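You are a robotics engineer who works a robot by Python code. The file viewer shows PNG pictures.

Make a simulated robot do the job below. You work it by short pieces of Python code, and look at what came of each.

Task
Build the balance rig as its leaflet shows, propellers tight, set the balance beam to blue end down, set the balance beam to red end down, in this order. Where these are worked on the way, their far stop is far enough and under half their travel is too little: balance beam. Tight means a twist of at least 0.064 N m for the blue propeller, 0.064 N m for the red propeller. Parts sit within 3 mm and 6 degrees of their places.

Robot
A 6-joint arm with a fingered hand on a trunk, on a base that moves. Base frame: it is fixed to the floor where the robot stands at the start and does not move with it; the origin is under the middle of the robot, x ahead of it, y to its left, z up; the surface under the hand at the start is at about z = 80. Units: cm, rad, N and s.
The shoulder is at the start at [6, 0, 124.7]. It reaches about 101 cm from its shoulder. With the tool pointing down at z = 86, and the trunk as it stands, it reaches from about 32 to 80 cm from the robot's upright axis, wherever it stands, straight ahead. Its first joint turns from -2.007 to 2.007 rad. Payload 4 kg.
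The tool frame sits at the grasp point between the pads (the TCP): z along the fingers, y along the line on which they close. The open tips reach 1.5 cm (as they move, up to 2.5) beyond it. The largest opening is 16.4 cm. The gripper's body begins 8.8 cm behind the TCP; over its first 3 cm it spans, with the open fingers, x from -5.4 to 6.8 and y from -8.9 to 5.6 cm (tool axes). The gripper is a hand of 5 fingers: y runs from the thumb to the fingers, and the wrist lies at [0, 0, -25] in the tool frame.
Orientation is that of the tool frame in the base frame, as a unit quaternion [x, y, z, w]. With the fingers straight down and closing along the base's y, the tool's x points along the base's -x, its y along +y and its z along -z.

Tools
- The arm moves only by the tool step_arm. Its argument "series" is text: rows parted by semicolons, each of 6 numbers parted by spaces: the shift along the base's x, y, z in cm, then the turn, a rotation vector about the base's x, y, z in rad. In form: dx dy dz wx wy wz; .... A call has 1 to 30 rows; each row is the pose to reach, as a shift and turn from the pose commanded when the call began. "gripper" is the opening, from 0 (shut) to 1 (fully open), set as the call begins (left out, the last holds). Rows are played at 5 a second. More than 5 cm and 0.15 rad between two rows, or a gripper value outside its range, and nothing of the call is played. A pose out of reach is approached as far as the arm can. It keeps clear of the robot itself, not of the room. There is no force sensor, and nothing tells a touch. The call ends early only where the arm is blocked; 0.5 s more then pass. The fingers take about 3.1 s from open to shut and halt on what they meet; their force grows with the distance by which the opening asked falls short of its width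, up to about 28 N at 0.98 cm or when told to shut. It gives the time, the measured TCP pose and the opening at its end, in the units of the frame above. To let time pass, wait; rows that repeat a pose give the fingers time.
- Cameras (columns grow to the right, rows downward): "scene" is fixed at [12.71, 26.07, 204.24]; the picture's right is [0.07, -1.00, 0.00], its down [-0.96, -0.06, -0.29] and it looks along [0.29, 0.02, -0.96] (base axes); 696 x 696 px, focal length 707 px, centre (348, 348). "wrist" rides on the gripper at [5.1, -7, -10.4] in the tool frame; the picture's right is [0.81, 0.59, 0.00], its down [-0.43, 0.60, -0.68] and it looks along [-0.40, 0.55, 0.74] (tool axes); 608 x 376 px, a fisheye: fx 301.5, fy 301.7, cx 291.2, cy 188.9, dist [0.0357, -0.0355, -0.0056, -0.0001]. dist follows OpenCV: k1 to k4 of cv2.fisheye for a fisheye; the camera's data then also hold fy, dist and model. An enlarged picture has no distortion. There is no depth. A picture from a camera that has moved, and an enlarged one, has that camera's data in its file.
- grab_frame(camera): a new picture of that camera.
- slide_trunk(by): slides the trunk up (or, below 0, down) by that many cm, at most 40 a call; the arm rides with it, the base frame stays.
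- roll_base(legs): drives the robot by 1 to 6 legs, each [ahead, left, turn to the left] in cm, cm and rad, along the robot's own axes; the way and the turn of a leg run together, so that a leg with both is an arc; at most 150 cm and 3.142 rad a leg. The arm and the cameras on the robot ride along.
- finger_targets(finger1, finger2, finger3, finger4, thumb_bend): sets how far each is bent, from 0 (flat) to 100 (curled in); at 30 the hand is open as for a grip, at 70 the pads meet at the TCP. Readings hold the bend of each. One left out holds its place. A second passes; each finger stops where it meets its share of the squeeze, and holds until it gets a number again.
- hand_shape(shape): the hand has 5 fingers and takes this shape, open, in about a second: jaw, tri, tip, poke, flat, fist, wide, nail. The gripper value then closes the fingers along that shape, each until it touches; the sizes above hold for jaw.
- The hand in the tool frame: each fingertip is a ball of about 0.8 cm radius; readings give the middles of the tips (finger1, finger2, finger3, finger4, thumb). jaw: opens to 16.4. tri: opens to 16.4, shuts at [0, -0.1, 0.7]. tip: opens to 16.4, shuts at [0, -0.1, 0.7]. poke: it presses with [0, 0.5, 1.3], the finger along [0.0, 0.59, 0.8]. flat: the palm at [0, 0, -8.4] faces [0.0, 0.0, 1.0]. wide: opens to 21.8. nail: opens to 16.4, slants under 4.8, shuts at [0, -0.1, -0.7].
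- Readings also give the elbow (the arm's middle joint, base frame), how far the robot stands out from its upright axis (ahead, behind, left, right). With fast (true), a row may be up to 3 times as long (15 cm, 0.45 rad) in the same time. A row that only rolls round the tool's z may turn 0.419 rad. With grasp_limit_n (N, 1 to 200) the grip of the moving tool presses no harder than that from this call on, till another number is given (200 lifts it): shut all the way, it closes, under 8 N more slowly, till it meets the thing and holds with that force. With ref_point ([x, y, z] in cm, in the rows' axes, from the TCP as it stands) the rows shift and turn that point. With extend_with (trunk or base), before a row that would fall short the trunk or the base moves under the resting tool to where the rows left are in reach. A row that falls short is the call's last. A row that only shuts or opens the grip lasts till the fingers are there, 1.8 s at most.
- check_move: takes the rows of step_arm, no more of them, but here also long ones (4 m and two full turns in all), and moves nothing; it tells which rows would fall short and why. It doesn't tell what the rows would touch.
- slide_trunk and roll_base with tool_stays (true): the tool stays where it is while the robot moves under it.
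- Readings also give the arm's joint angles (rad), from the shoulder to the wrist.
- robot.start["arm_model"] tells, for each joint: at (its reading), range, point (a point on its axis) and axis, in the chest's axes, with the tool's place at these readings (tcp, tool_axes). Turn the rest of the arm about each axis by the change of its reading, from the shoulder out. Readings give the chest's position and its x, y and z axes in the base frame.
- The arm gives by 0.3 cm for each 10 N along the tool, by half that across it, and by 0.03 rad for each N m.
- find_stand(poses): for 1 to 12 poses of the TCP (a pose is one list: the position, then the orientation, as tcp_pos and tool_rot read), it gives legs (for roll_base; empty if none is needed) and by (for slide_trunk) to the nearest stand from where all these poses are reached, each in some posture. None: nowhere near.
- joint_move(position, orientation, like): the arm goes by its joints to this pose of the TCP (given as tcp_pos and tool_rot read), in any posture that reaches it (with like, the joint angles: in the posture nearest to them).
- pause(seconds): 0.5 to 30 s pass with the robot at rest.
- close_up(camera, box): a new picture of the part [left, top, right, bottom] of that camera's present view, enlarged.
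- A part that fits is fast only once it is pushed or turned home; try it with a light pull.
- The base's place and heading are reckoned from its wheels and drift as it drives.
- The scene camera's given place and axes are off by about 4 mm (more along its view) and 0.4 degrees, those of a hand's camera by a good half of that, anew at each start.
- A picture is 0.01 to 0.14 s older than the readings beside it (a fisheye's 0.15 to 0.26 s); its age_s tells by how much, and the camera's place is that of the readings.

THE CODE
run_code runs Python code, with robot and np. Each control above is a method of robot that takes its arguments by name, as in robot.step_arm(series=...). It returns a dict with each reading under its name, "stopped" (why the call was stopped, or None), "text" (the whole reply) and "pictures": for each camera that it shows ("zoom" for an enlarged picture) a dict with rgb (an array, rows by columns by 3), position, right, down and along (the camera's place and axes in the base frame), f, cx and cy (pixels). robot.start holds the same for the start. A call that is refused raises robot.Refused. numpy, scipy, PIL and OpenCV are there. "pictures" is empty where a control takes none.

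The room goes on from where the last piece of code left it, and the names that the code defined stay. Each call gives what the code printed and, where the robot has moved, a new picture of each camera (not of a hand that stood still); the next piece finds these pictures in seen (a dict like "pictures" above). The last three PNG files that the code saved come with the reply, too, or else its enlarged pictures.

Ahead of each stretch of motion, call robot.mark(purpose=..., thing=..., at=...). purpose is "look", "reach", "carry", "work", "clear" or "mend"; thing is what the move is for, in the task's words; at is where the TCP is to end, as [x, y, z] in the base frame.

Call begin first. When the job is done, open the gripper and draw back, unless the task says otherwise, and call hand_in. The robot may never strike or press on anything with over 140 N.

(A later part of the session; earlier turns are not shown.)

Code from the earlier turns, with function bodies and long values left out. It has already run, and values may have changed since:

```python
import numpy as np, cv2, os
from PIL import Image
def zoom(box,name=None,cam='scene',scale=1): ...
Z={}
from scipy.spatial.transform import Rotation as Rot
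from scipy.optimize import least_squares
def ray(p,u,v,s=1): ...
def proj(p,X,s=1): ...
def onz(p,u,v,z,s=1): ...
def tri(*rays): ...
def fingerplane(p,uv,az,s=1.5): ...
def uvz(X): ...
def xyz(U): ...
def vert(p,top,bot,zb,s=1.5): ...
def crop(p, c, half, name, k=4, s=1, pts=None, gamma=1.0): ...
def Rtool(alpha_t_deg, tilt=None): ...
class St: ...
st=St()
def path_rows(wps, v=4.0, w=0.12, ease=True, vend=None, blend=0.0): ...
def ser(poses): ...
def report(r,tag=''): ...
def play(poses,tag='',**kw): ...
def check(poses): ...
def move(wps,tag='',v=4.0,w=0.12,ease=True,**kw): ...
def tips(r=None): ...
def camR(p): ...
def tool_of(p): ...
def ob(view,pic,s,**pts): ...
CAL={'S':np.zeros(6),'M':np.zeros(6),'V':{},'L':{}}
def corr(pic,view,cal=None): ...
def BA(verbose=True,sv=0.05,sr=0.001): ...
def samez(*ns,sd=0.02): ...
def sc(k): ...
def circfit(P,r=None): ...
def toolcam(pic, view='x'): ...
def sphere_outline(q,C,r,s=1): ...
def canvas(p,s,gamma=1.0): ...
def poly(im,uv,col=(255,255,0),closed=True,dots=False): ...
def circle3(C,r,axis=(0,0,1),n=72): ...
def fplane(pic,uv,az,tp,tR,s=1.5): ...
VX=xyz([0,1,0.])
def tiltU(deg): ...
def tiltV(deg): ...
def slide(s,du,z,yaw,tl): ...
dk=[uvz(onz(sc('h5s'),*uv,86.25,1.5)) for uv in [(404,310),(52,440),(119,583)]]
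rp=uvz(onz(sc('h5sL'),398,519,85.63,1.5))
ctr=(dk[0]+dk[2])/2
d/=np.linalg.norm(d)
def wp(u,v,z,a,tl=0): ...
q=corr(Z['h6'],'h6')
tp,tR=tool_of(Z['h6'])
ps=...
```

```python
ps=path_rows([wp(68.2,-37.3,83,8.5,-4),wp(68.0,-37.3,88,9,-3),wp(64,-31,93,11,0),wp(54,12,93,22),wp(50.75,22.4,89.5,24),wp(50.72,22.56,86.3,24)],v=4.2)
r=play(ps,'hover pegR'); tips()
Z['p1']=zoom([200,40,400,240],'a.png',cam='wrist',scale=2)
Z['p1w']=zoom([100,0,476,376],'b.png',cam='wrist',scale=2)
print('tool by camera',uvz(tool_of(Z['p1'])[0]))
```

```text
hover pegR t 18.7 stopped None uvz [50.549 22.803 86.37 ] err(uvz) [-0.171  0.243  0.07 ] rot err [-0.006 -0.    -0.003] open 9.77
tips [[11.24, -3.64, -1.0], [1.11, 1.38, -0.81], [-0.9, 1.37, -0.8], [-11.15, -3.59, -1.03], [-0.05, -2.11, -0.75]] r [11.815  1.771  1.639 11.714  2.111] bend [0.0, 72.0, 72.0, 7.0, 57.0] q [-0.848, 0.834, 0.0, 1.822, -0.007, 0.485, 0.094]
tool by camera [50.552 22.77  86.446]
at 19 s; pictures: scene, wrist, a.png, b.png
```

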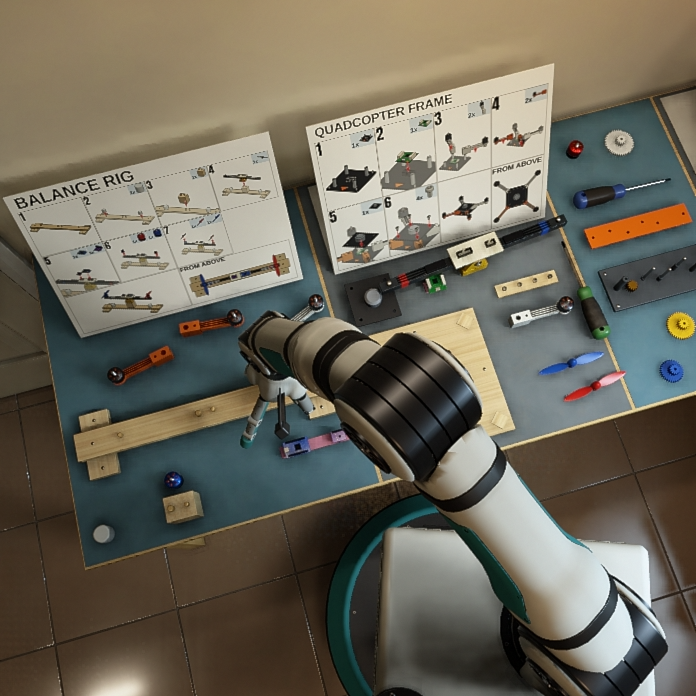

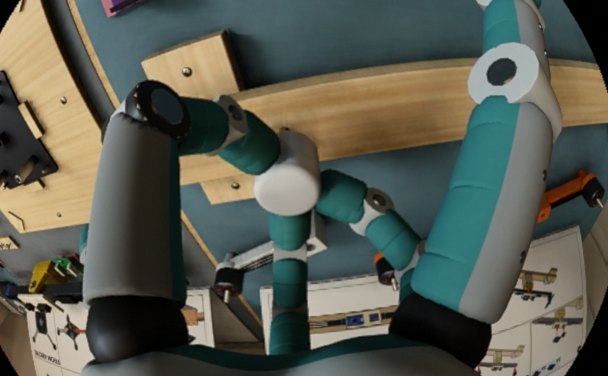

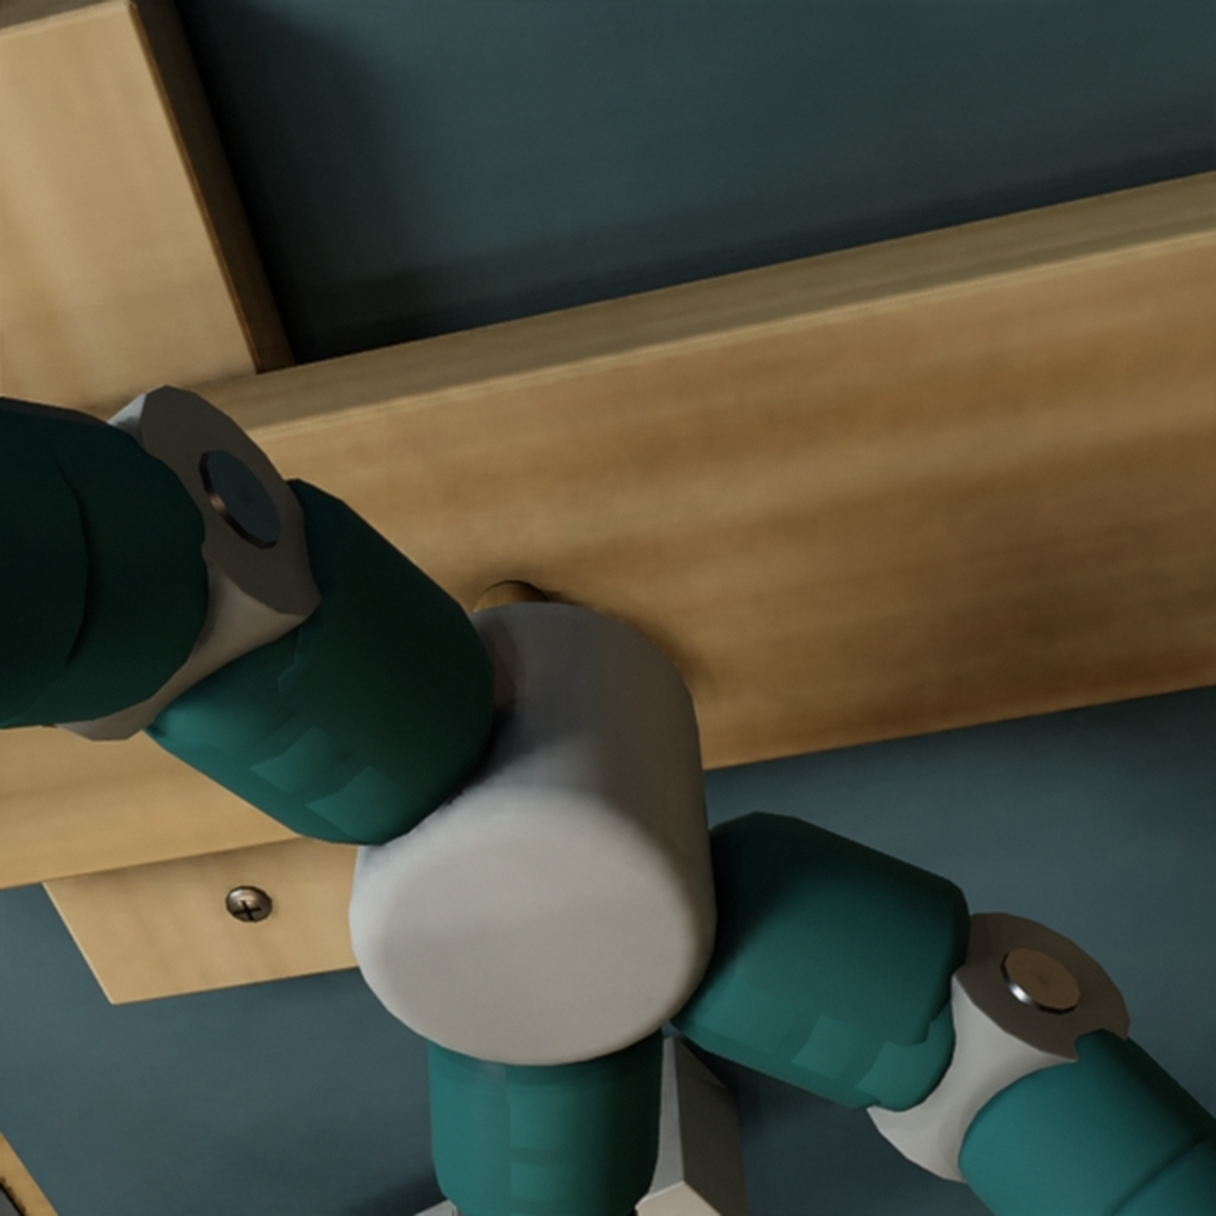

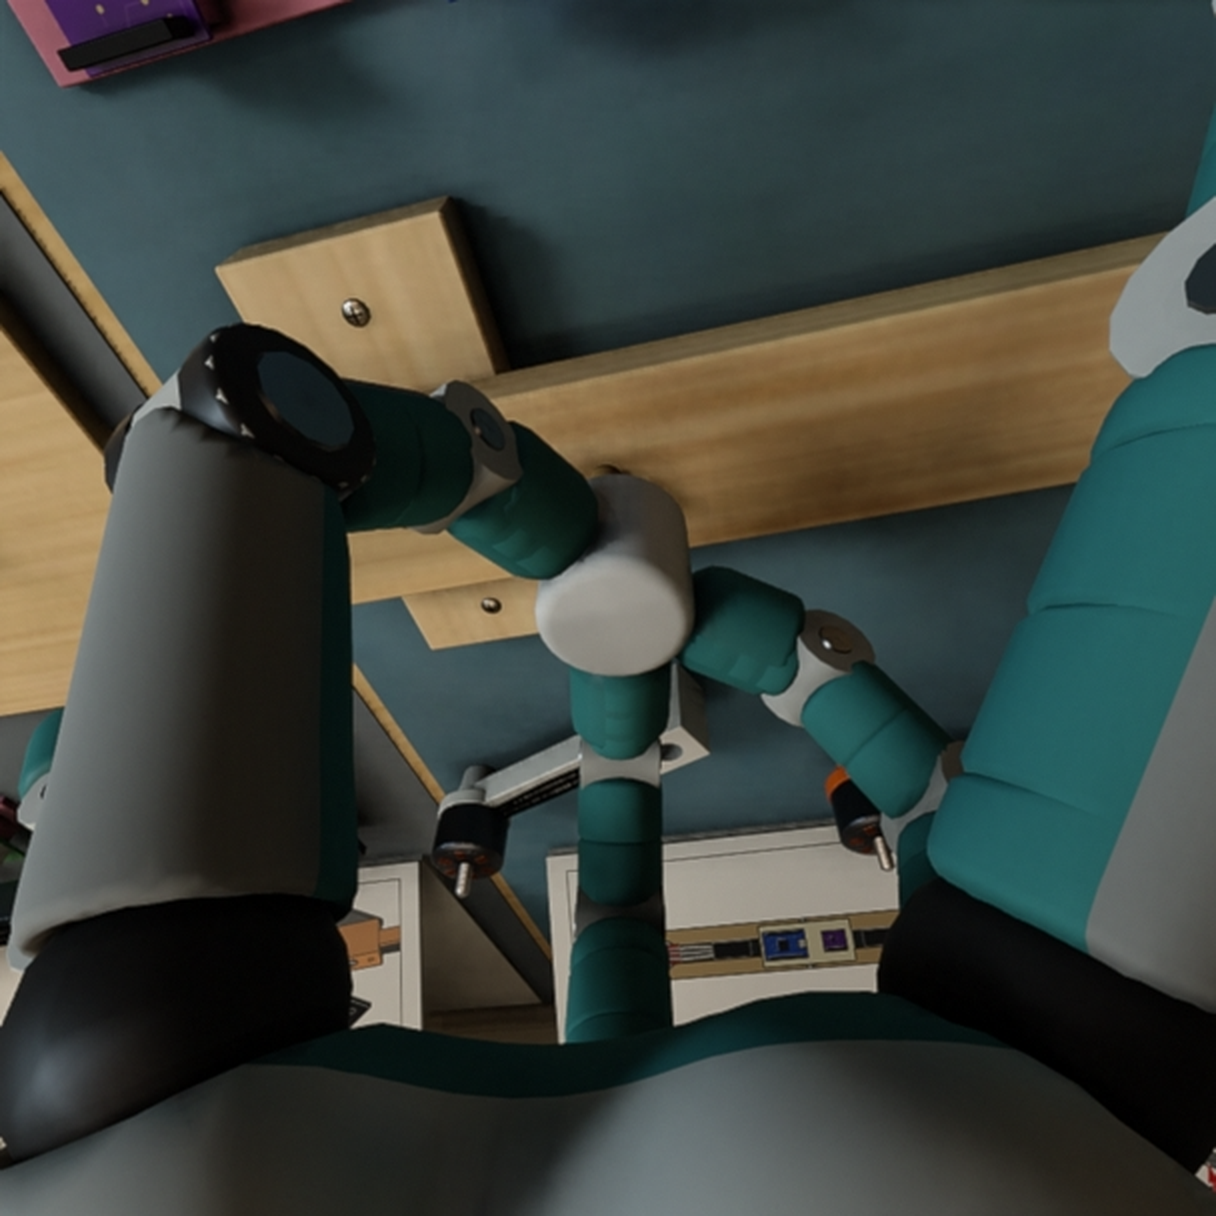

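```python
ob('S',Z['s_rigR'],1,rsB=(413,189),rsM=(465,309),fBR=(482,126))
ob('S',Z['boards'],1.5,rsF=(554,197),fFLt=(453,303),fFLb=(456,312),fFRt=(695,236))
ob('p1',Z['p1w'],2,rsF=(356,312),fFLt=(442,210),fFLb=(450,198),fFRt=(217,270))
ob('p1',Z['p1'],2,rsB=(248,905),fBR=(113,1003))
samez('rsB','rsF');samez('fBR','fFLt','fFRt',sd=.03);samez('fFLb','kFRb',sd=.06)
c=BA()
for n in ['rsB','rsF','fBR','fFLt','fFRt','fFLb','kFRb']: print(n,uvz(c['L'][n]))
def hull_dist(uv,pts):
    h=cv2.convexHull(np.float32(uv)).reshape(-1,2).astype(float)
    a=h;b=np.roll(h,-1,0);e=b-a;L=np.linalg.norm(e,axis=1);k=L>1e-6;a=a[k];e=e[k];L=L[k]
    n=np.c_[e[:,1],-e[:,0]]/L[:,None]; n*=np.sign(((a-h.mean(0))*n).sum(1))[:,None]
    return np.array([np.max(((p-a)*n).sum(1)) for p in np.array(pts,float)])
def hull(uv): return cv2.convexHull(np.float32(uv)).reshape(-1,2)
def lathe(C,ax,prof):
    ax=np.array(ax,float)/np.linalg.norm(ax); return np.vstack([circle3(np.array(C)+h*ax,r,ax) for r,h in prof])
STOPP=[(1.4,0),(1.4,2.3),(1.36,2.42),(1.2,2.5)]
def fit_lathe(q,s,pts,prof,C0,ax0,sC=(1,1,1),sa=0.05,sp=1.5):
    ax0=np.array(ax0,float); a=np.cross(ax0,[1,0,0.]);a/=np.linalg.norm(a);b=np.cross(ax0,a)
    def un(x):
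        ax=ax0+x[3]*a+x[4]*b; return np.array(C0)+x[:3],ax/np.linalg.norm(ax)
    f=lambda x:np.r_[hull_dist(proj(q,lathe(*un(x),prof),s),pts)/sp,x[:3]/np.array(sC),x[3:]/sa]
    r=least_squares(f,np.zeros(5),diff_step=None,x_scale=[1,1,1,.1,.1],jac=lambda x:np.array([(f(x+d)-f(x-d))/(2*d.sum()) for d in np.eye(5)*2e-3]).T)
    C,ax=un(r.x); sd=np.sqrt(np.diag(np.linalg.inv(r.jac.T@r.jac)))
    print('fit C',C,'ax',ax,'rms px',np.sqrt(np.mean((r.fun[:len(pts)]*sp)**2)).round(2),'sd',sd); return C,ax
pts=[(480,610),(510,602),(545,601),(590,609),(640,632),(680,671),(692,700),(704,770),(712,880),(716,915),(705,965),(660,1028),(600,1057),(530,1065),(460,1050),(400,1015),(360,965),(350,910),(358,850)]
qt=toolcam(Z['p1'])
Ch,axh=fit_lathe(qt,2,pts,STOPP,[0,-0.1,1.0],[0,0,-1.],sC=(1,1,.1))
im=canvas(qt,2,0.6); poly(im,hull(proj(qt,lathe(Ch,axh,STOPP),2))); poly(im,proj(qt,circle3(Ch,1.4,axh),2),(0,255,0))
q=corr(Z['p1'],'p1')
for z in [82.4,82.5,82.6]:
    print(z,'plank edges',uvz(onz(q,600,362,z,2)),uvz(onz(q,1000,717,z,2)),uvz(onz(sc('s_rigR'),250,288,z)),uvz(onz(sc('s_rigR'),300,443,z)),'peg foot',uvz(onz(q,513,581,z,2)))
Image.fromarray(im).save('a.png')
qq=crop(sc('s_rigR'),(299,351),30,'b.png',k=14)
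```

```text
rms 0.7936927800485067 big [('axle', 'w0', [-3.0, 3.3])]
S [-0.165  0.045 -0.71 ] [-0.231  1.241  1.869] M [-0.004  0.037 -0.079] [-3.622  1.065  0.513] sdM [0.109 0.111 0.191] [2.25  2.385 1.744]
h1 [ 0.005 -0.005  0.009] [-0.174 -0.038  0.33 ]
p1 [-0.002  0.007 -0.003] [0.035 0.057 0.04 ]
w0 [ 0.    -0.002 -0.001] [ 0.265  0.186 -0.407]
rsB [54.959 17.926 81.581]
rsF [46.36  17.934 81.58 ]
fBR [56.381 15.467 81.458]
fFLt [44.923 20.395 81.45 ]
fFRt [44.957 15.485 81.453]
fFLb [44.963 20.353 80.275]
kFRb [ 63.602 -17.132  80.267]
fit C [ 0.111 -0.265  0.793] ax [-0.024  0.018 -1.   ] rms px 2.52 sd [0.011 0.021 0.017 0.017 0.011]
82.4 plank edges [48.5  23.73 82.4 ] [53.347 27.226 82.4  ] [53.132 23.378 82.4  ] [48.227 23.115 82.4  ] peg foot [50.583 22.421 82.4  ]
82.5 plank edges [48.456 23.736 82.5  ] [53.27  27.208 82.5  ] [53.105 23.375 82.5  ] [48.204 23.113 82.5  ] peg foot [50.524 22.437 82.5  ]
82.6 plank edges [48.412 23.743 82.6  ] [53.192 27.191 82.6  ] [53.078 23.373 82.6  ] [48.181 23.111 82.6  ] peg foot [50.466 22.452 82.6  ]
at 19 s; pictures: a.png, b.png
```

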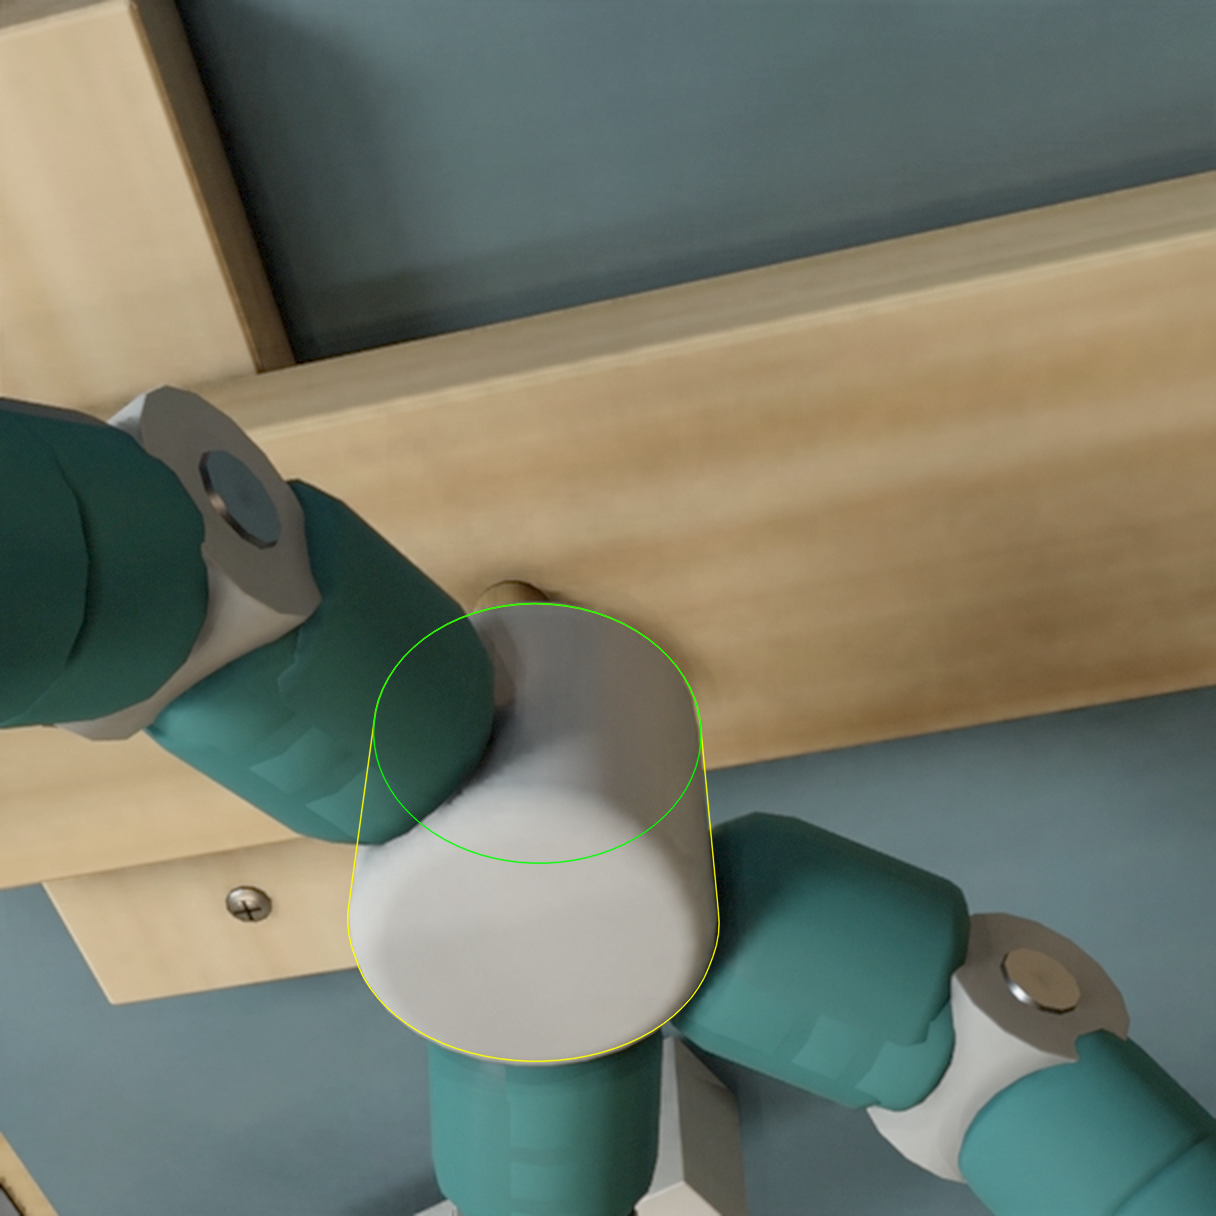

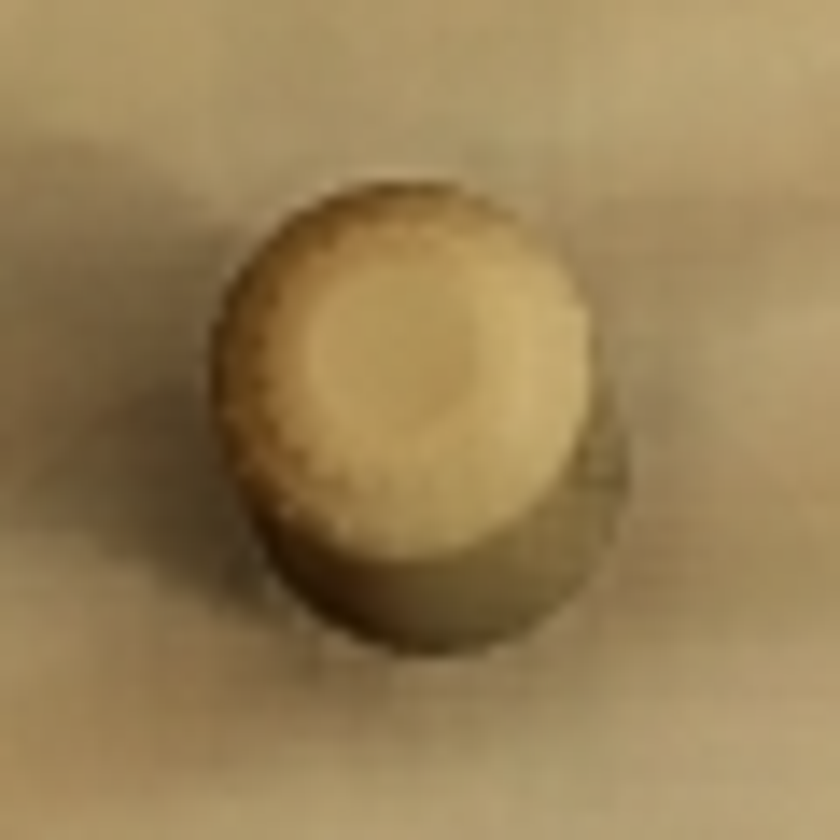

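```python
def circum(T):
    T=np.array(T)[:,:2]; A=2*(T[1:]-T[0]); b=(T[1:]**2).sum(1)-(T[0]**2).sum(); c=np.linalg.solve(A,b); return c,np.linalg.norm(T[0]-c)
print(circum(np.array(st.last['fingertips'])[[1,2,4]]))
ZPL=82.67
ps_=uvz(onz(qq,437,465,ZPL)); pw=uvz(onz(corr(Z['p1'],'p1'),513,581,ZPL,2))+0.4*np.array([0.98,-0.2,0]); print(ps_,pw)
def toolnow(pic=None,view='x'):
    pic=pic or robot.grab_frame(camera='wrist')['pictures']['wrist']
    tp,tR=tool_of(pic); e=CAL['V'].get(view,np.zeros(6)); return tp+e[:3],Rot.from_rotvec(e[3:])*tR
PEG=xyz([(ps_[0]+pw[0])/2,(ps_[1]+pw[1])/2,ZPL])
HC=np.array([0.09,-0.25,0.79])
tp,tR=toolnow(Z['p1'],'p1'); cur=tp+tR.apply(HC); d=PEG+[0,0,1.35]-cur; print('stop at',uvz(cur),'shift',uvz(d))
r=move([(st.p+[d[0],d[1],-0.5],st.R),(st.p+d,st.R)],'over peg',v=0.8)
Z['p2']=zoom([200,40,400,240],cam='wrist')
tp,tR=toolnow(Z['p2']); cur=tp+tR.apply(HC); print('off',uvz(cur-PEG))
q=corr(Z['p2'],'p2'); im=canvas(q,2,0.6)
poly(im,proj(q,np.array([CAL['L'][n] for n in ['rsB','fBR','fFLt','fFLb']]),2),(255,0,0),dots=True)
poly(im,proj(q,circle3(PEG,0.4),2)); poly(im,proj(q,circle3(cur,1.4),2),(0,255,0)); Image.fromarray(im).save('a.png')
```

```text
(array([ 0.113, -0.226]), np.float64(1.8906493346256075))
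[50.745 22.456 82.67 ] [50.817 22.383 82.67 ]
stop at [50.288 22.755 85.653] shift [ 0.493 -0.335 -1.633]
over peg t 19.9 stopped None uvz [51.289 22.348 84.82 ] err(uvz) [0.076 0.123 0.153] rot err [-0.003 -0.    -0.003] open 9.77
off [ 0.228 -0.063  1.391]
at 20 s; pictures: scene, wrist, a.png
```

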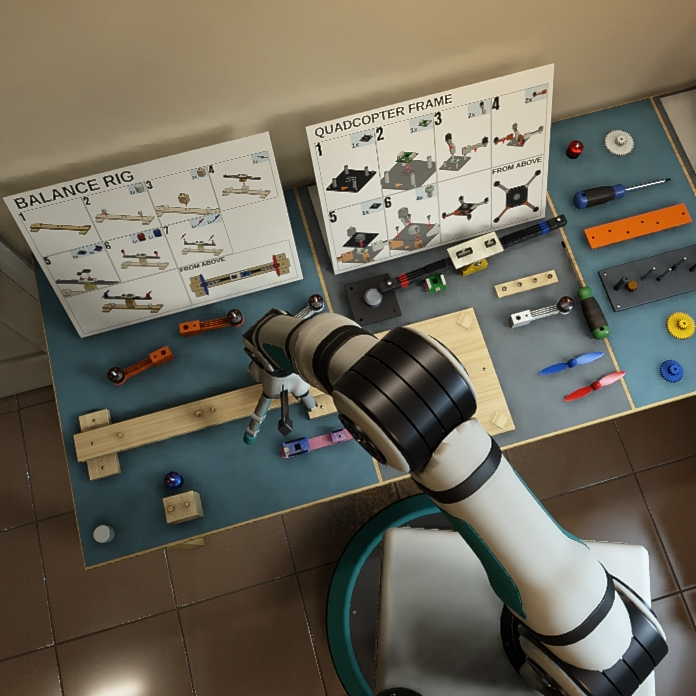

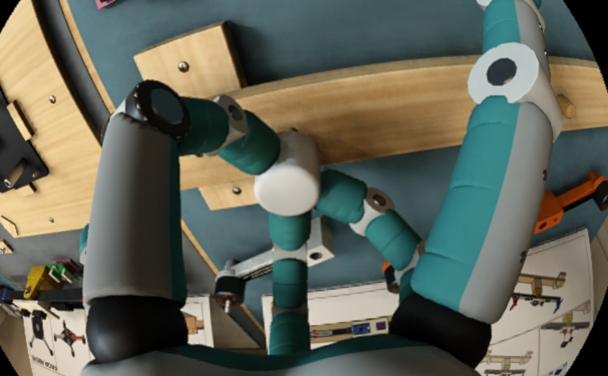

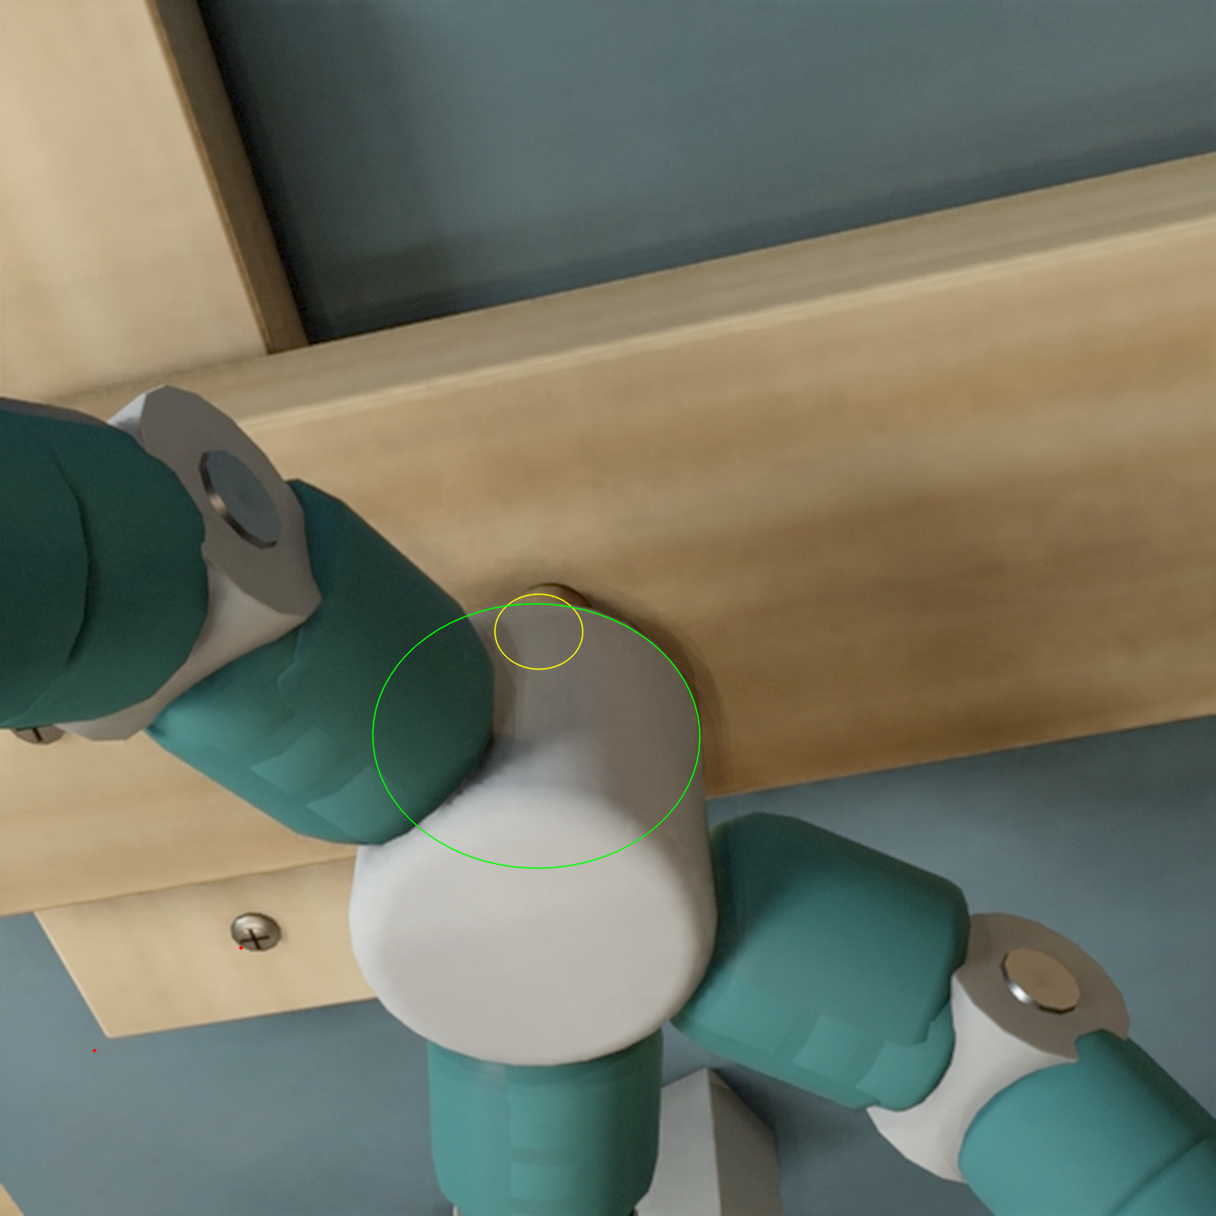

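```python
Z['p2b']=zoom([200,40,400,240],cam='wrist'); print(Z['p2b']['age_s'],Z['p2']['age_s'],Z['p2b']['position'],Z['p2']['position'])
print(cv2.phaseCorrelate(np.float32(Z['p2']['rgb'][:250,:250,0]),np.float32(Z['p2b']['rgb'][:250,:250,0])))
Z['p2w']=zoom([100,0,476,376],'b.png',cam='wrist',scale=2)
Z['p2c']=zoom([470,40,608,178],'c.png',cam='wrist',scale=1.5)
```

```text
0.175 0.175 [32.17 37.21 95.24] [32.17 37.21 95.24]
((-0.02388876451085764, -0.015495757393239273), 1.0031205888671875)
at 20 s; pictures: b.png, c.png
```

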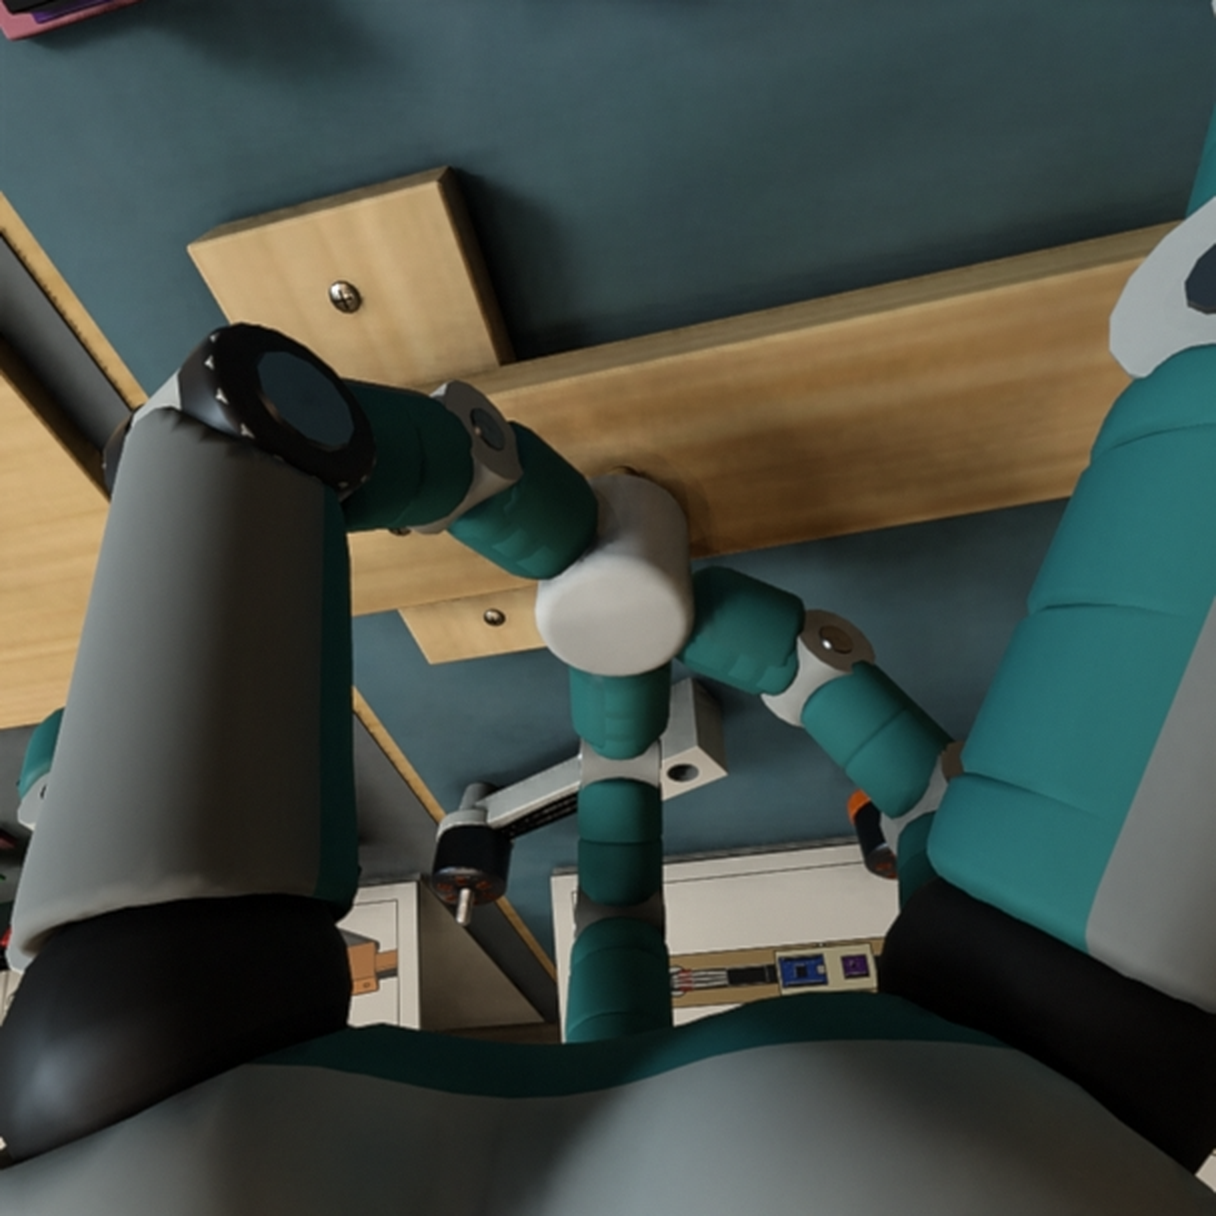

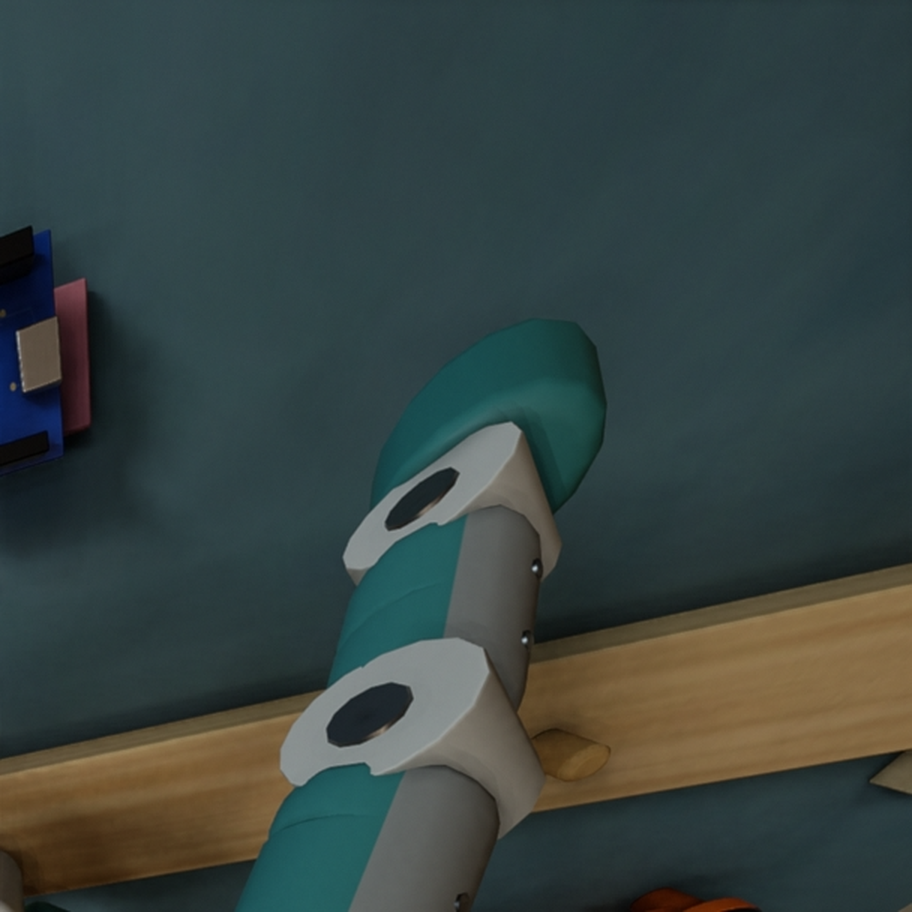

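```python
ob('p2',Z['p2w'],2,rsF=(345,297),fFLt=(441,180),fFLb=(450,167),fFRt=(188,247))
ob('p2',Z['p2'],2,rsB=(256,932),fBR=(108,1037))
c=BA(sv=0.07,sr=0.002)
for n in ['rsB','rsF','fBR','fFLt','fFRt','fFLb','kFRb']: print(n,uvz(c['L'][n]))
ZPL=c['L']['fFLt'][2]+1.22
qq=crop(sc('s_rigR'),(299,351),30,None,k=14)
ps_=uvz(onz(qq,437,465,ZPL)); pw=uvz(onz(corr(Z['p1'],'p1'),513,581,ZPL,2))+0.4*np.array([0.98,-0.2,0]); pw2=uvz(onz(corr(Z['p2'],'p2'),550,584,ZPL,2))+0.4*np.array([0.98,-0.2,0]); print(ps_,pw,pw2)
PEG=xyz((ps_+pw+pw2)/3)
Ch,axh=fit_lathe(toolcam(Z['p1']),2,pts,STOPP,[0,-0.1,0.8],[0,0,-1.],sC=(1,1,.1),sa=0.005)
tp,tR=toolnow(Z['p2'],'p2'); cur=tp+tR.apply(Ch); print('off',uvz(cur-PEG), 'tool-cmd',uvz(tp-st.p))
```

```text
rms 0.779795284536608 big [('axle', 'w0', [-2.6, 3.3])]
S [-0.179  0.094 -0.585] [-0.211  1.772  1.787] M [ 0.006  0.026 -0.065] [-3.351  1.54   0.322] sdM [0.12  0.121 0.191] [2.426 2.587 2.02 ]
h1 [ 0.008 -0.002 -0.004] [-0.292 -0.028  0.502]
p1 [-0.023  0.076 -0.087] [0.607 0.705 0.074]
p2 [ 0.023 -0.071  0.088] [-0.388 -0.493  0.165]
w0 [-0.002 -0.006  0.011] [ 0.876  0.382 -0.84 ]
rsB [54.975 17.999 81.406]
rsF [46.362 17.994 81.408]
fBR [56.398 15.529 81.3  ]
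fFLt [44.926 20.477 81.292]
fFRt [44.961 15.541 81.297]
fFLb [44.943 20.436 80.184]
kFRb [ 63.604 -17.11   80.185]
[50.755 22.534 82.512] [50.831 22.461 82.512] [50.821 22.453 82.512]
fit C [ 0.117 -0.273  0.794] ax [-0.006 -0.001 -1.   ] rms px 2.59 sd [0.009 0.013 0.017 0.005 0.004]
off [ 0.172 -0.185  1.633] tool-cmd [0.058 0.079 0.272]
at 20 s; pictures: none, as the robot has not moved
```

```python
def localize(pic,picks,s,verbose=True,sv=0.1,sr=0.002,L=None):
    # pose of the tool from landmark picks (dict name->uv); returns the 6-vector correction
    L=L or CAL['L']; X=np.array([L[n] for n in picks]); uv=np.array(list(picks.values()),float)
    def f(e):
        cal=dict(CAL); cal['V']={'t':e}; return np.r_[(np.atleast_2d(proj(corr(pic,'t',cal),X,s))-uv).ravel()/1.5,e[:3]/sv,e[3:]/sr]
    r=least_squares(f,np.zeros(6),x_scale=[1,1,1,.02,.02,.02],loss='soft_l1')
    if verbose: print('loc',uvz(r.x[:3]),r.x[3:]*1000,'res',np.abs(r.fun[:-6]*1.5).max().round(1))
    return r.x
def gray(p): return cv2.cvtColor(p['rgb'],cv2.COLOR_RGB2GRAY).astype(np.float32)
def planeimg(q,X,half,res,n=(0,0,1.)):
    n=np.array(n,float); a=np.cross(VX,n);a/=np.linalg.norm(a);b=np.cross(n,a)
    t=np.arange(-half,half+1e-9,res); A,B=np.meshgrid(t,t); P=X+A[...,None]*a+B[...,None]*b
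    uv=proj(q,P.reshape(-1,3)).reshape(len(t),len(t),2).astype(np.float32)
    return cv2.remap(gray(q),uv[...,0],uv[...,1],cv2.INTER_CUBIC,borderValue=0),a,b
def track(qsrc,qdst,X,half=0.5,search=0.45,res=0.0125,n=(0,0,1.)):
    T,a,b=planeimg(qsrc,X,half,res,n); I,_,_=planeimg(qdst,X,half+search,res,n)
    m=cv2.matchTemplate(I,T,cv2.TM_CCOEFF_NORMED); _,sc_,_,(x,y)=cv2.minMaxLoc(m); k=(m.shape[0]-1)/2
    return proj(qdst,X+(x-k)*res*a+(y-k)*res*b),sc_
def autoloc(src,srcview,dst,view,names,half=0.45,minsc=0.75):
    picks={}
    for n in names:
        uv,s_=track(corr(src,srcview),corr(dst,'none'),CAL['L'][n],half)
        if s_>minsc: picks[n]=uv
    print({k:v.round(1).tolist() for k,v in picks.items()})
    CAL['V'][view]=localize(dst,picks,1); return CAL['V'][view]
d=xyz([-0.1,0.11,0])
r=move([(st.p+d+[0,0,-0.3],st.R),(st.p+d+[0,0,-1.05],st.R)],'engage',v=0.4)
Z['p3w']=zoom([100,0,476,376],cam='wrist'); Z['p3']=zoom([200,40,400,240],'a.png',cam='wrist',scale=2)
autoloc(Z['p2w'],'p2',Z['p3w'],'p3',['rsF','rsB','fBR','fFLt','fFRt'])
tp,tR=toolnow(Z['p3'],'p3'); cur=tp+tR.apply(Ch); print('off',uvz(cur-PEG), 'tool-cmd',uvz(tp-st.p)); tips()
```

```text
engage t 21.3 stopped None uvz [51.493 22.265 84.69 ] err(uvz) [ 0.38  -0.07   1.073] rot err [ 0.    -0.003 -0.003] open 9.77
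{'rsF': [167.8, 149.8], 'rsB': [245.5, 312.7], 'fBR': [212.8, 335.4], 'fFLt': [216.2, 89.6], 'fFRt': [87.1, 124.0]}
loc [ 0.075  0.013 -0.063] [ 0.154  0.041 -0.026] res 0.6
off [ 0.228 -0.147  1.353] tool-cmd [0.212 0.003 1.043]
tips [[11.24, -3.64, -1.0], [1.08, 1.38, -0.88], [-1.03, 1.24, -0.91], [-11.15, -3.59, -1.03], [0.06, -2.12, -1.0]] r [11.815  1.752  1.612 11.714  2.121] bend [0.0, 72.0, 72.0, 7.0, 57.0] q [-0.831, 0.885, 0.0, 1.785, -0.003, 0.468, 0.075]
at 21 s; pictures: scene, wrist, a.png
```

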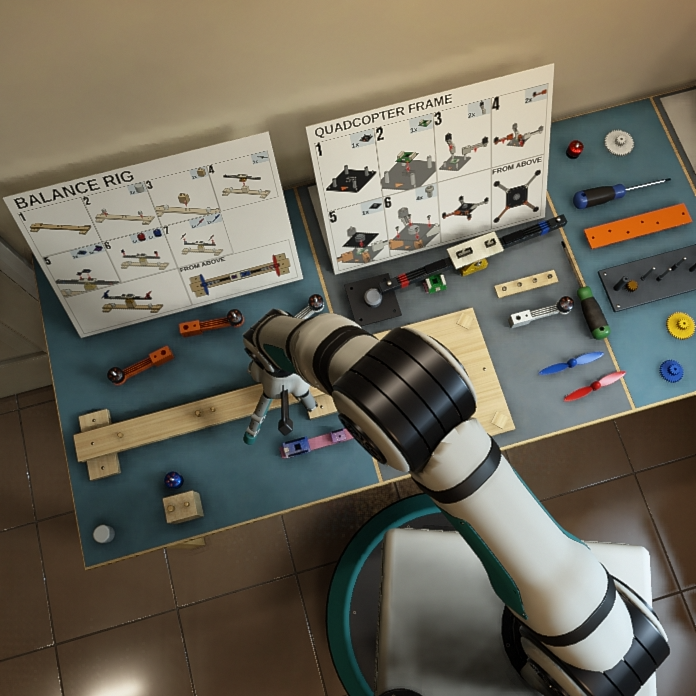

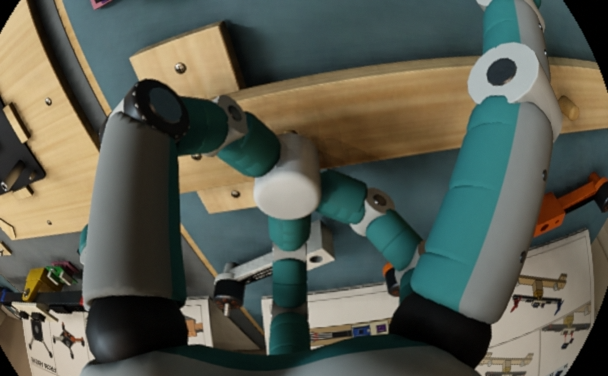

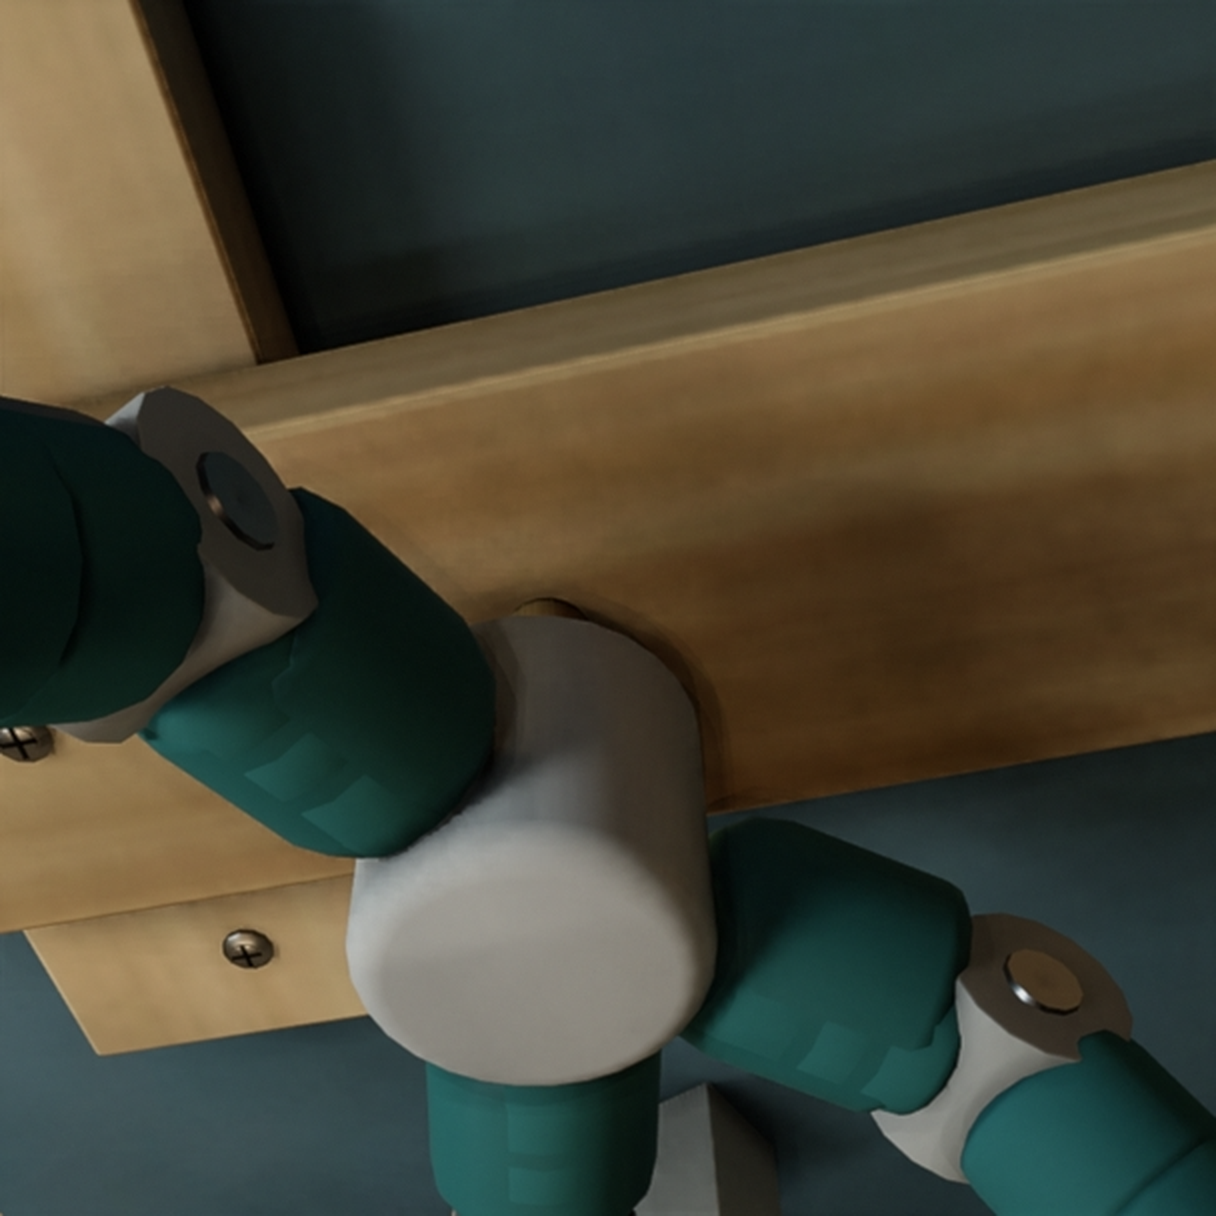

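```python
Z['p3z']=zoom([170,120,271,221],'a.png',cam='wrist',scale=2)
ob('p3',Z['p3'],2,rsM=(23,743),rsB=(247,950),fBR=(101,1055))
ob('p3',Z['p3w'],1,rsF=(167.8,149.8),fFLt=(216.2,89.6),fFRt=(87.1,124.0))
c=BA(sv=0.07,sr=0.002)
for n in ['rsB','rsF','rsM','fBR','fFLt','fFRt','fFLb','kFRb']: print(n,uvz(c['L'][n]))
q=corr(Z['p3'],'p3')
zf=c['L']['fFLt'][2]
A=onz(q,259,364,zf,2); print('plank side foot',uvz(A))
for z in [82.5,82.6,82.7,82.8,82.9]: print(z,'front top edge',uvz(onz(q,300,425,z,2)),uvz(onz(q,300,416,z,2)),'back',uvz(onz(q,200,901,z,2)),'peg',uvz(onz(q,548,599,z,2))+0.4*np.array([0.98,-0.2,0]),uvz(onz(crop(sc('s_rigR'),(299,351),30,None,k=14),437,465,z)))
qe=crop(sc('s_rigR'),(470,310),130,'b.png',k=4)
```

```text
rms 0.7749193311327901 big [('axle', 'w0', [-2.6, 3.3])]
S [-0.184  0.092 -0.578] [-0.268  1.844  2.029] M [ 0.008  0.024 -0.064] [-3.382  1.511  0.17 ] sdM [0.12  0.121 0.191] [2.395 2.582 1.981]
h1 [ 0.005 -0.    -0.003] [-0.307 -0.01   0.559]
p1 [-0.037  0.068 -0.068] [0.515 0.635 0.184]
p2 [ 0.008 -0.079  0.109] [-0.469 -0.572  0.268]
p3 [ 0.032  0.015 -0.043] [ 0.193  0.122 -0.315]
w0 [-0.003 -0.007  0.013] [ 0.875  0.382 -0.758]
rsB [54.949 18.    81.441]
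rsF [46.338 17.997 81.442]
rsM [50.63  17.544 82.969]
fBR [56.378 15.541 81.331]
fFLt [44.903 20.478 81.324]
fFRt [44.938 15.545 81.329]
fFLb [44.926 20.434 80.195]
kFRb [ 63.597 -17.105  80.192]
plank side foot [48.289 20.424 81.324]
82.5 front top edge [48.391 20.902 82.5  ] [48.316 20.927 82.5  ] back [53.231 18.226 82.5  ] peg [50.836 22.473 82.5  ] [50.744 22.537 82.5  ]
82.6 front top edge [48.347 20.928 82.6  ] [48.272 20.952 82.6  ] back [53.149 18.273 82.6  ] peg [50.776 22.486 82.6  ] [50.719 22.536 82.6  ]
82.7 front top edge [48.303 20.954 82.7  ] [48.229 20.978 82.7  ] back [53.066 18.32  82.7  ] peg [50.715 22.498 82.7  ] [50.694 22.534 82.7  ]
82.8 front top edge [48.259 20.98  82.8  ] [48.185 21.004 82.8  ] back [52.984 18.367 82.8  ] peg [50.655 22.511 82.8  ] [50.669 22.532 82.8  ]
82.9 front top edge [48.215 21.005 82.9  ] [48.142 21.029 82.9  ] back [52.902 18.414 82.9  ] peg [50.595 22.524 82.9  ] [50.644 22.53  82.9  ]
at 21 s; pictures: a.png, b.png
```

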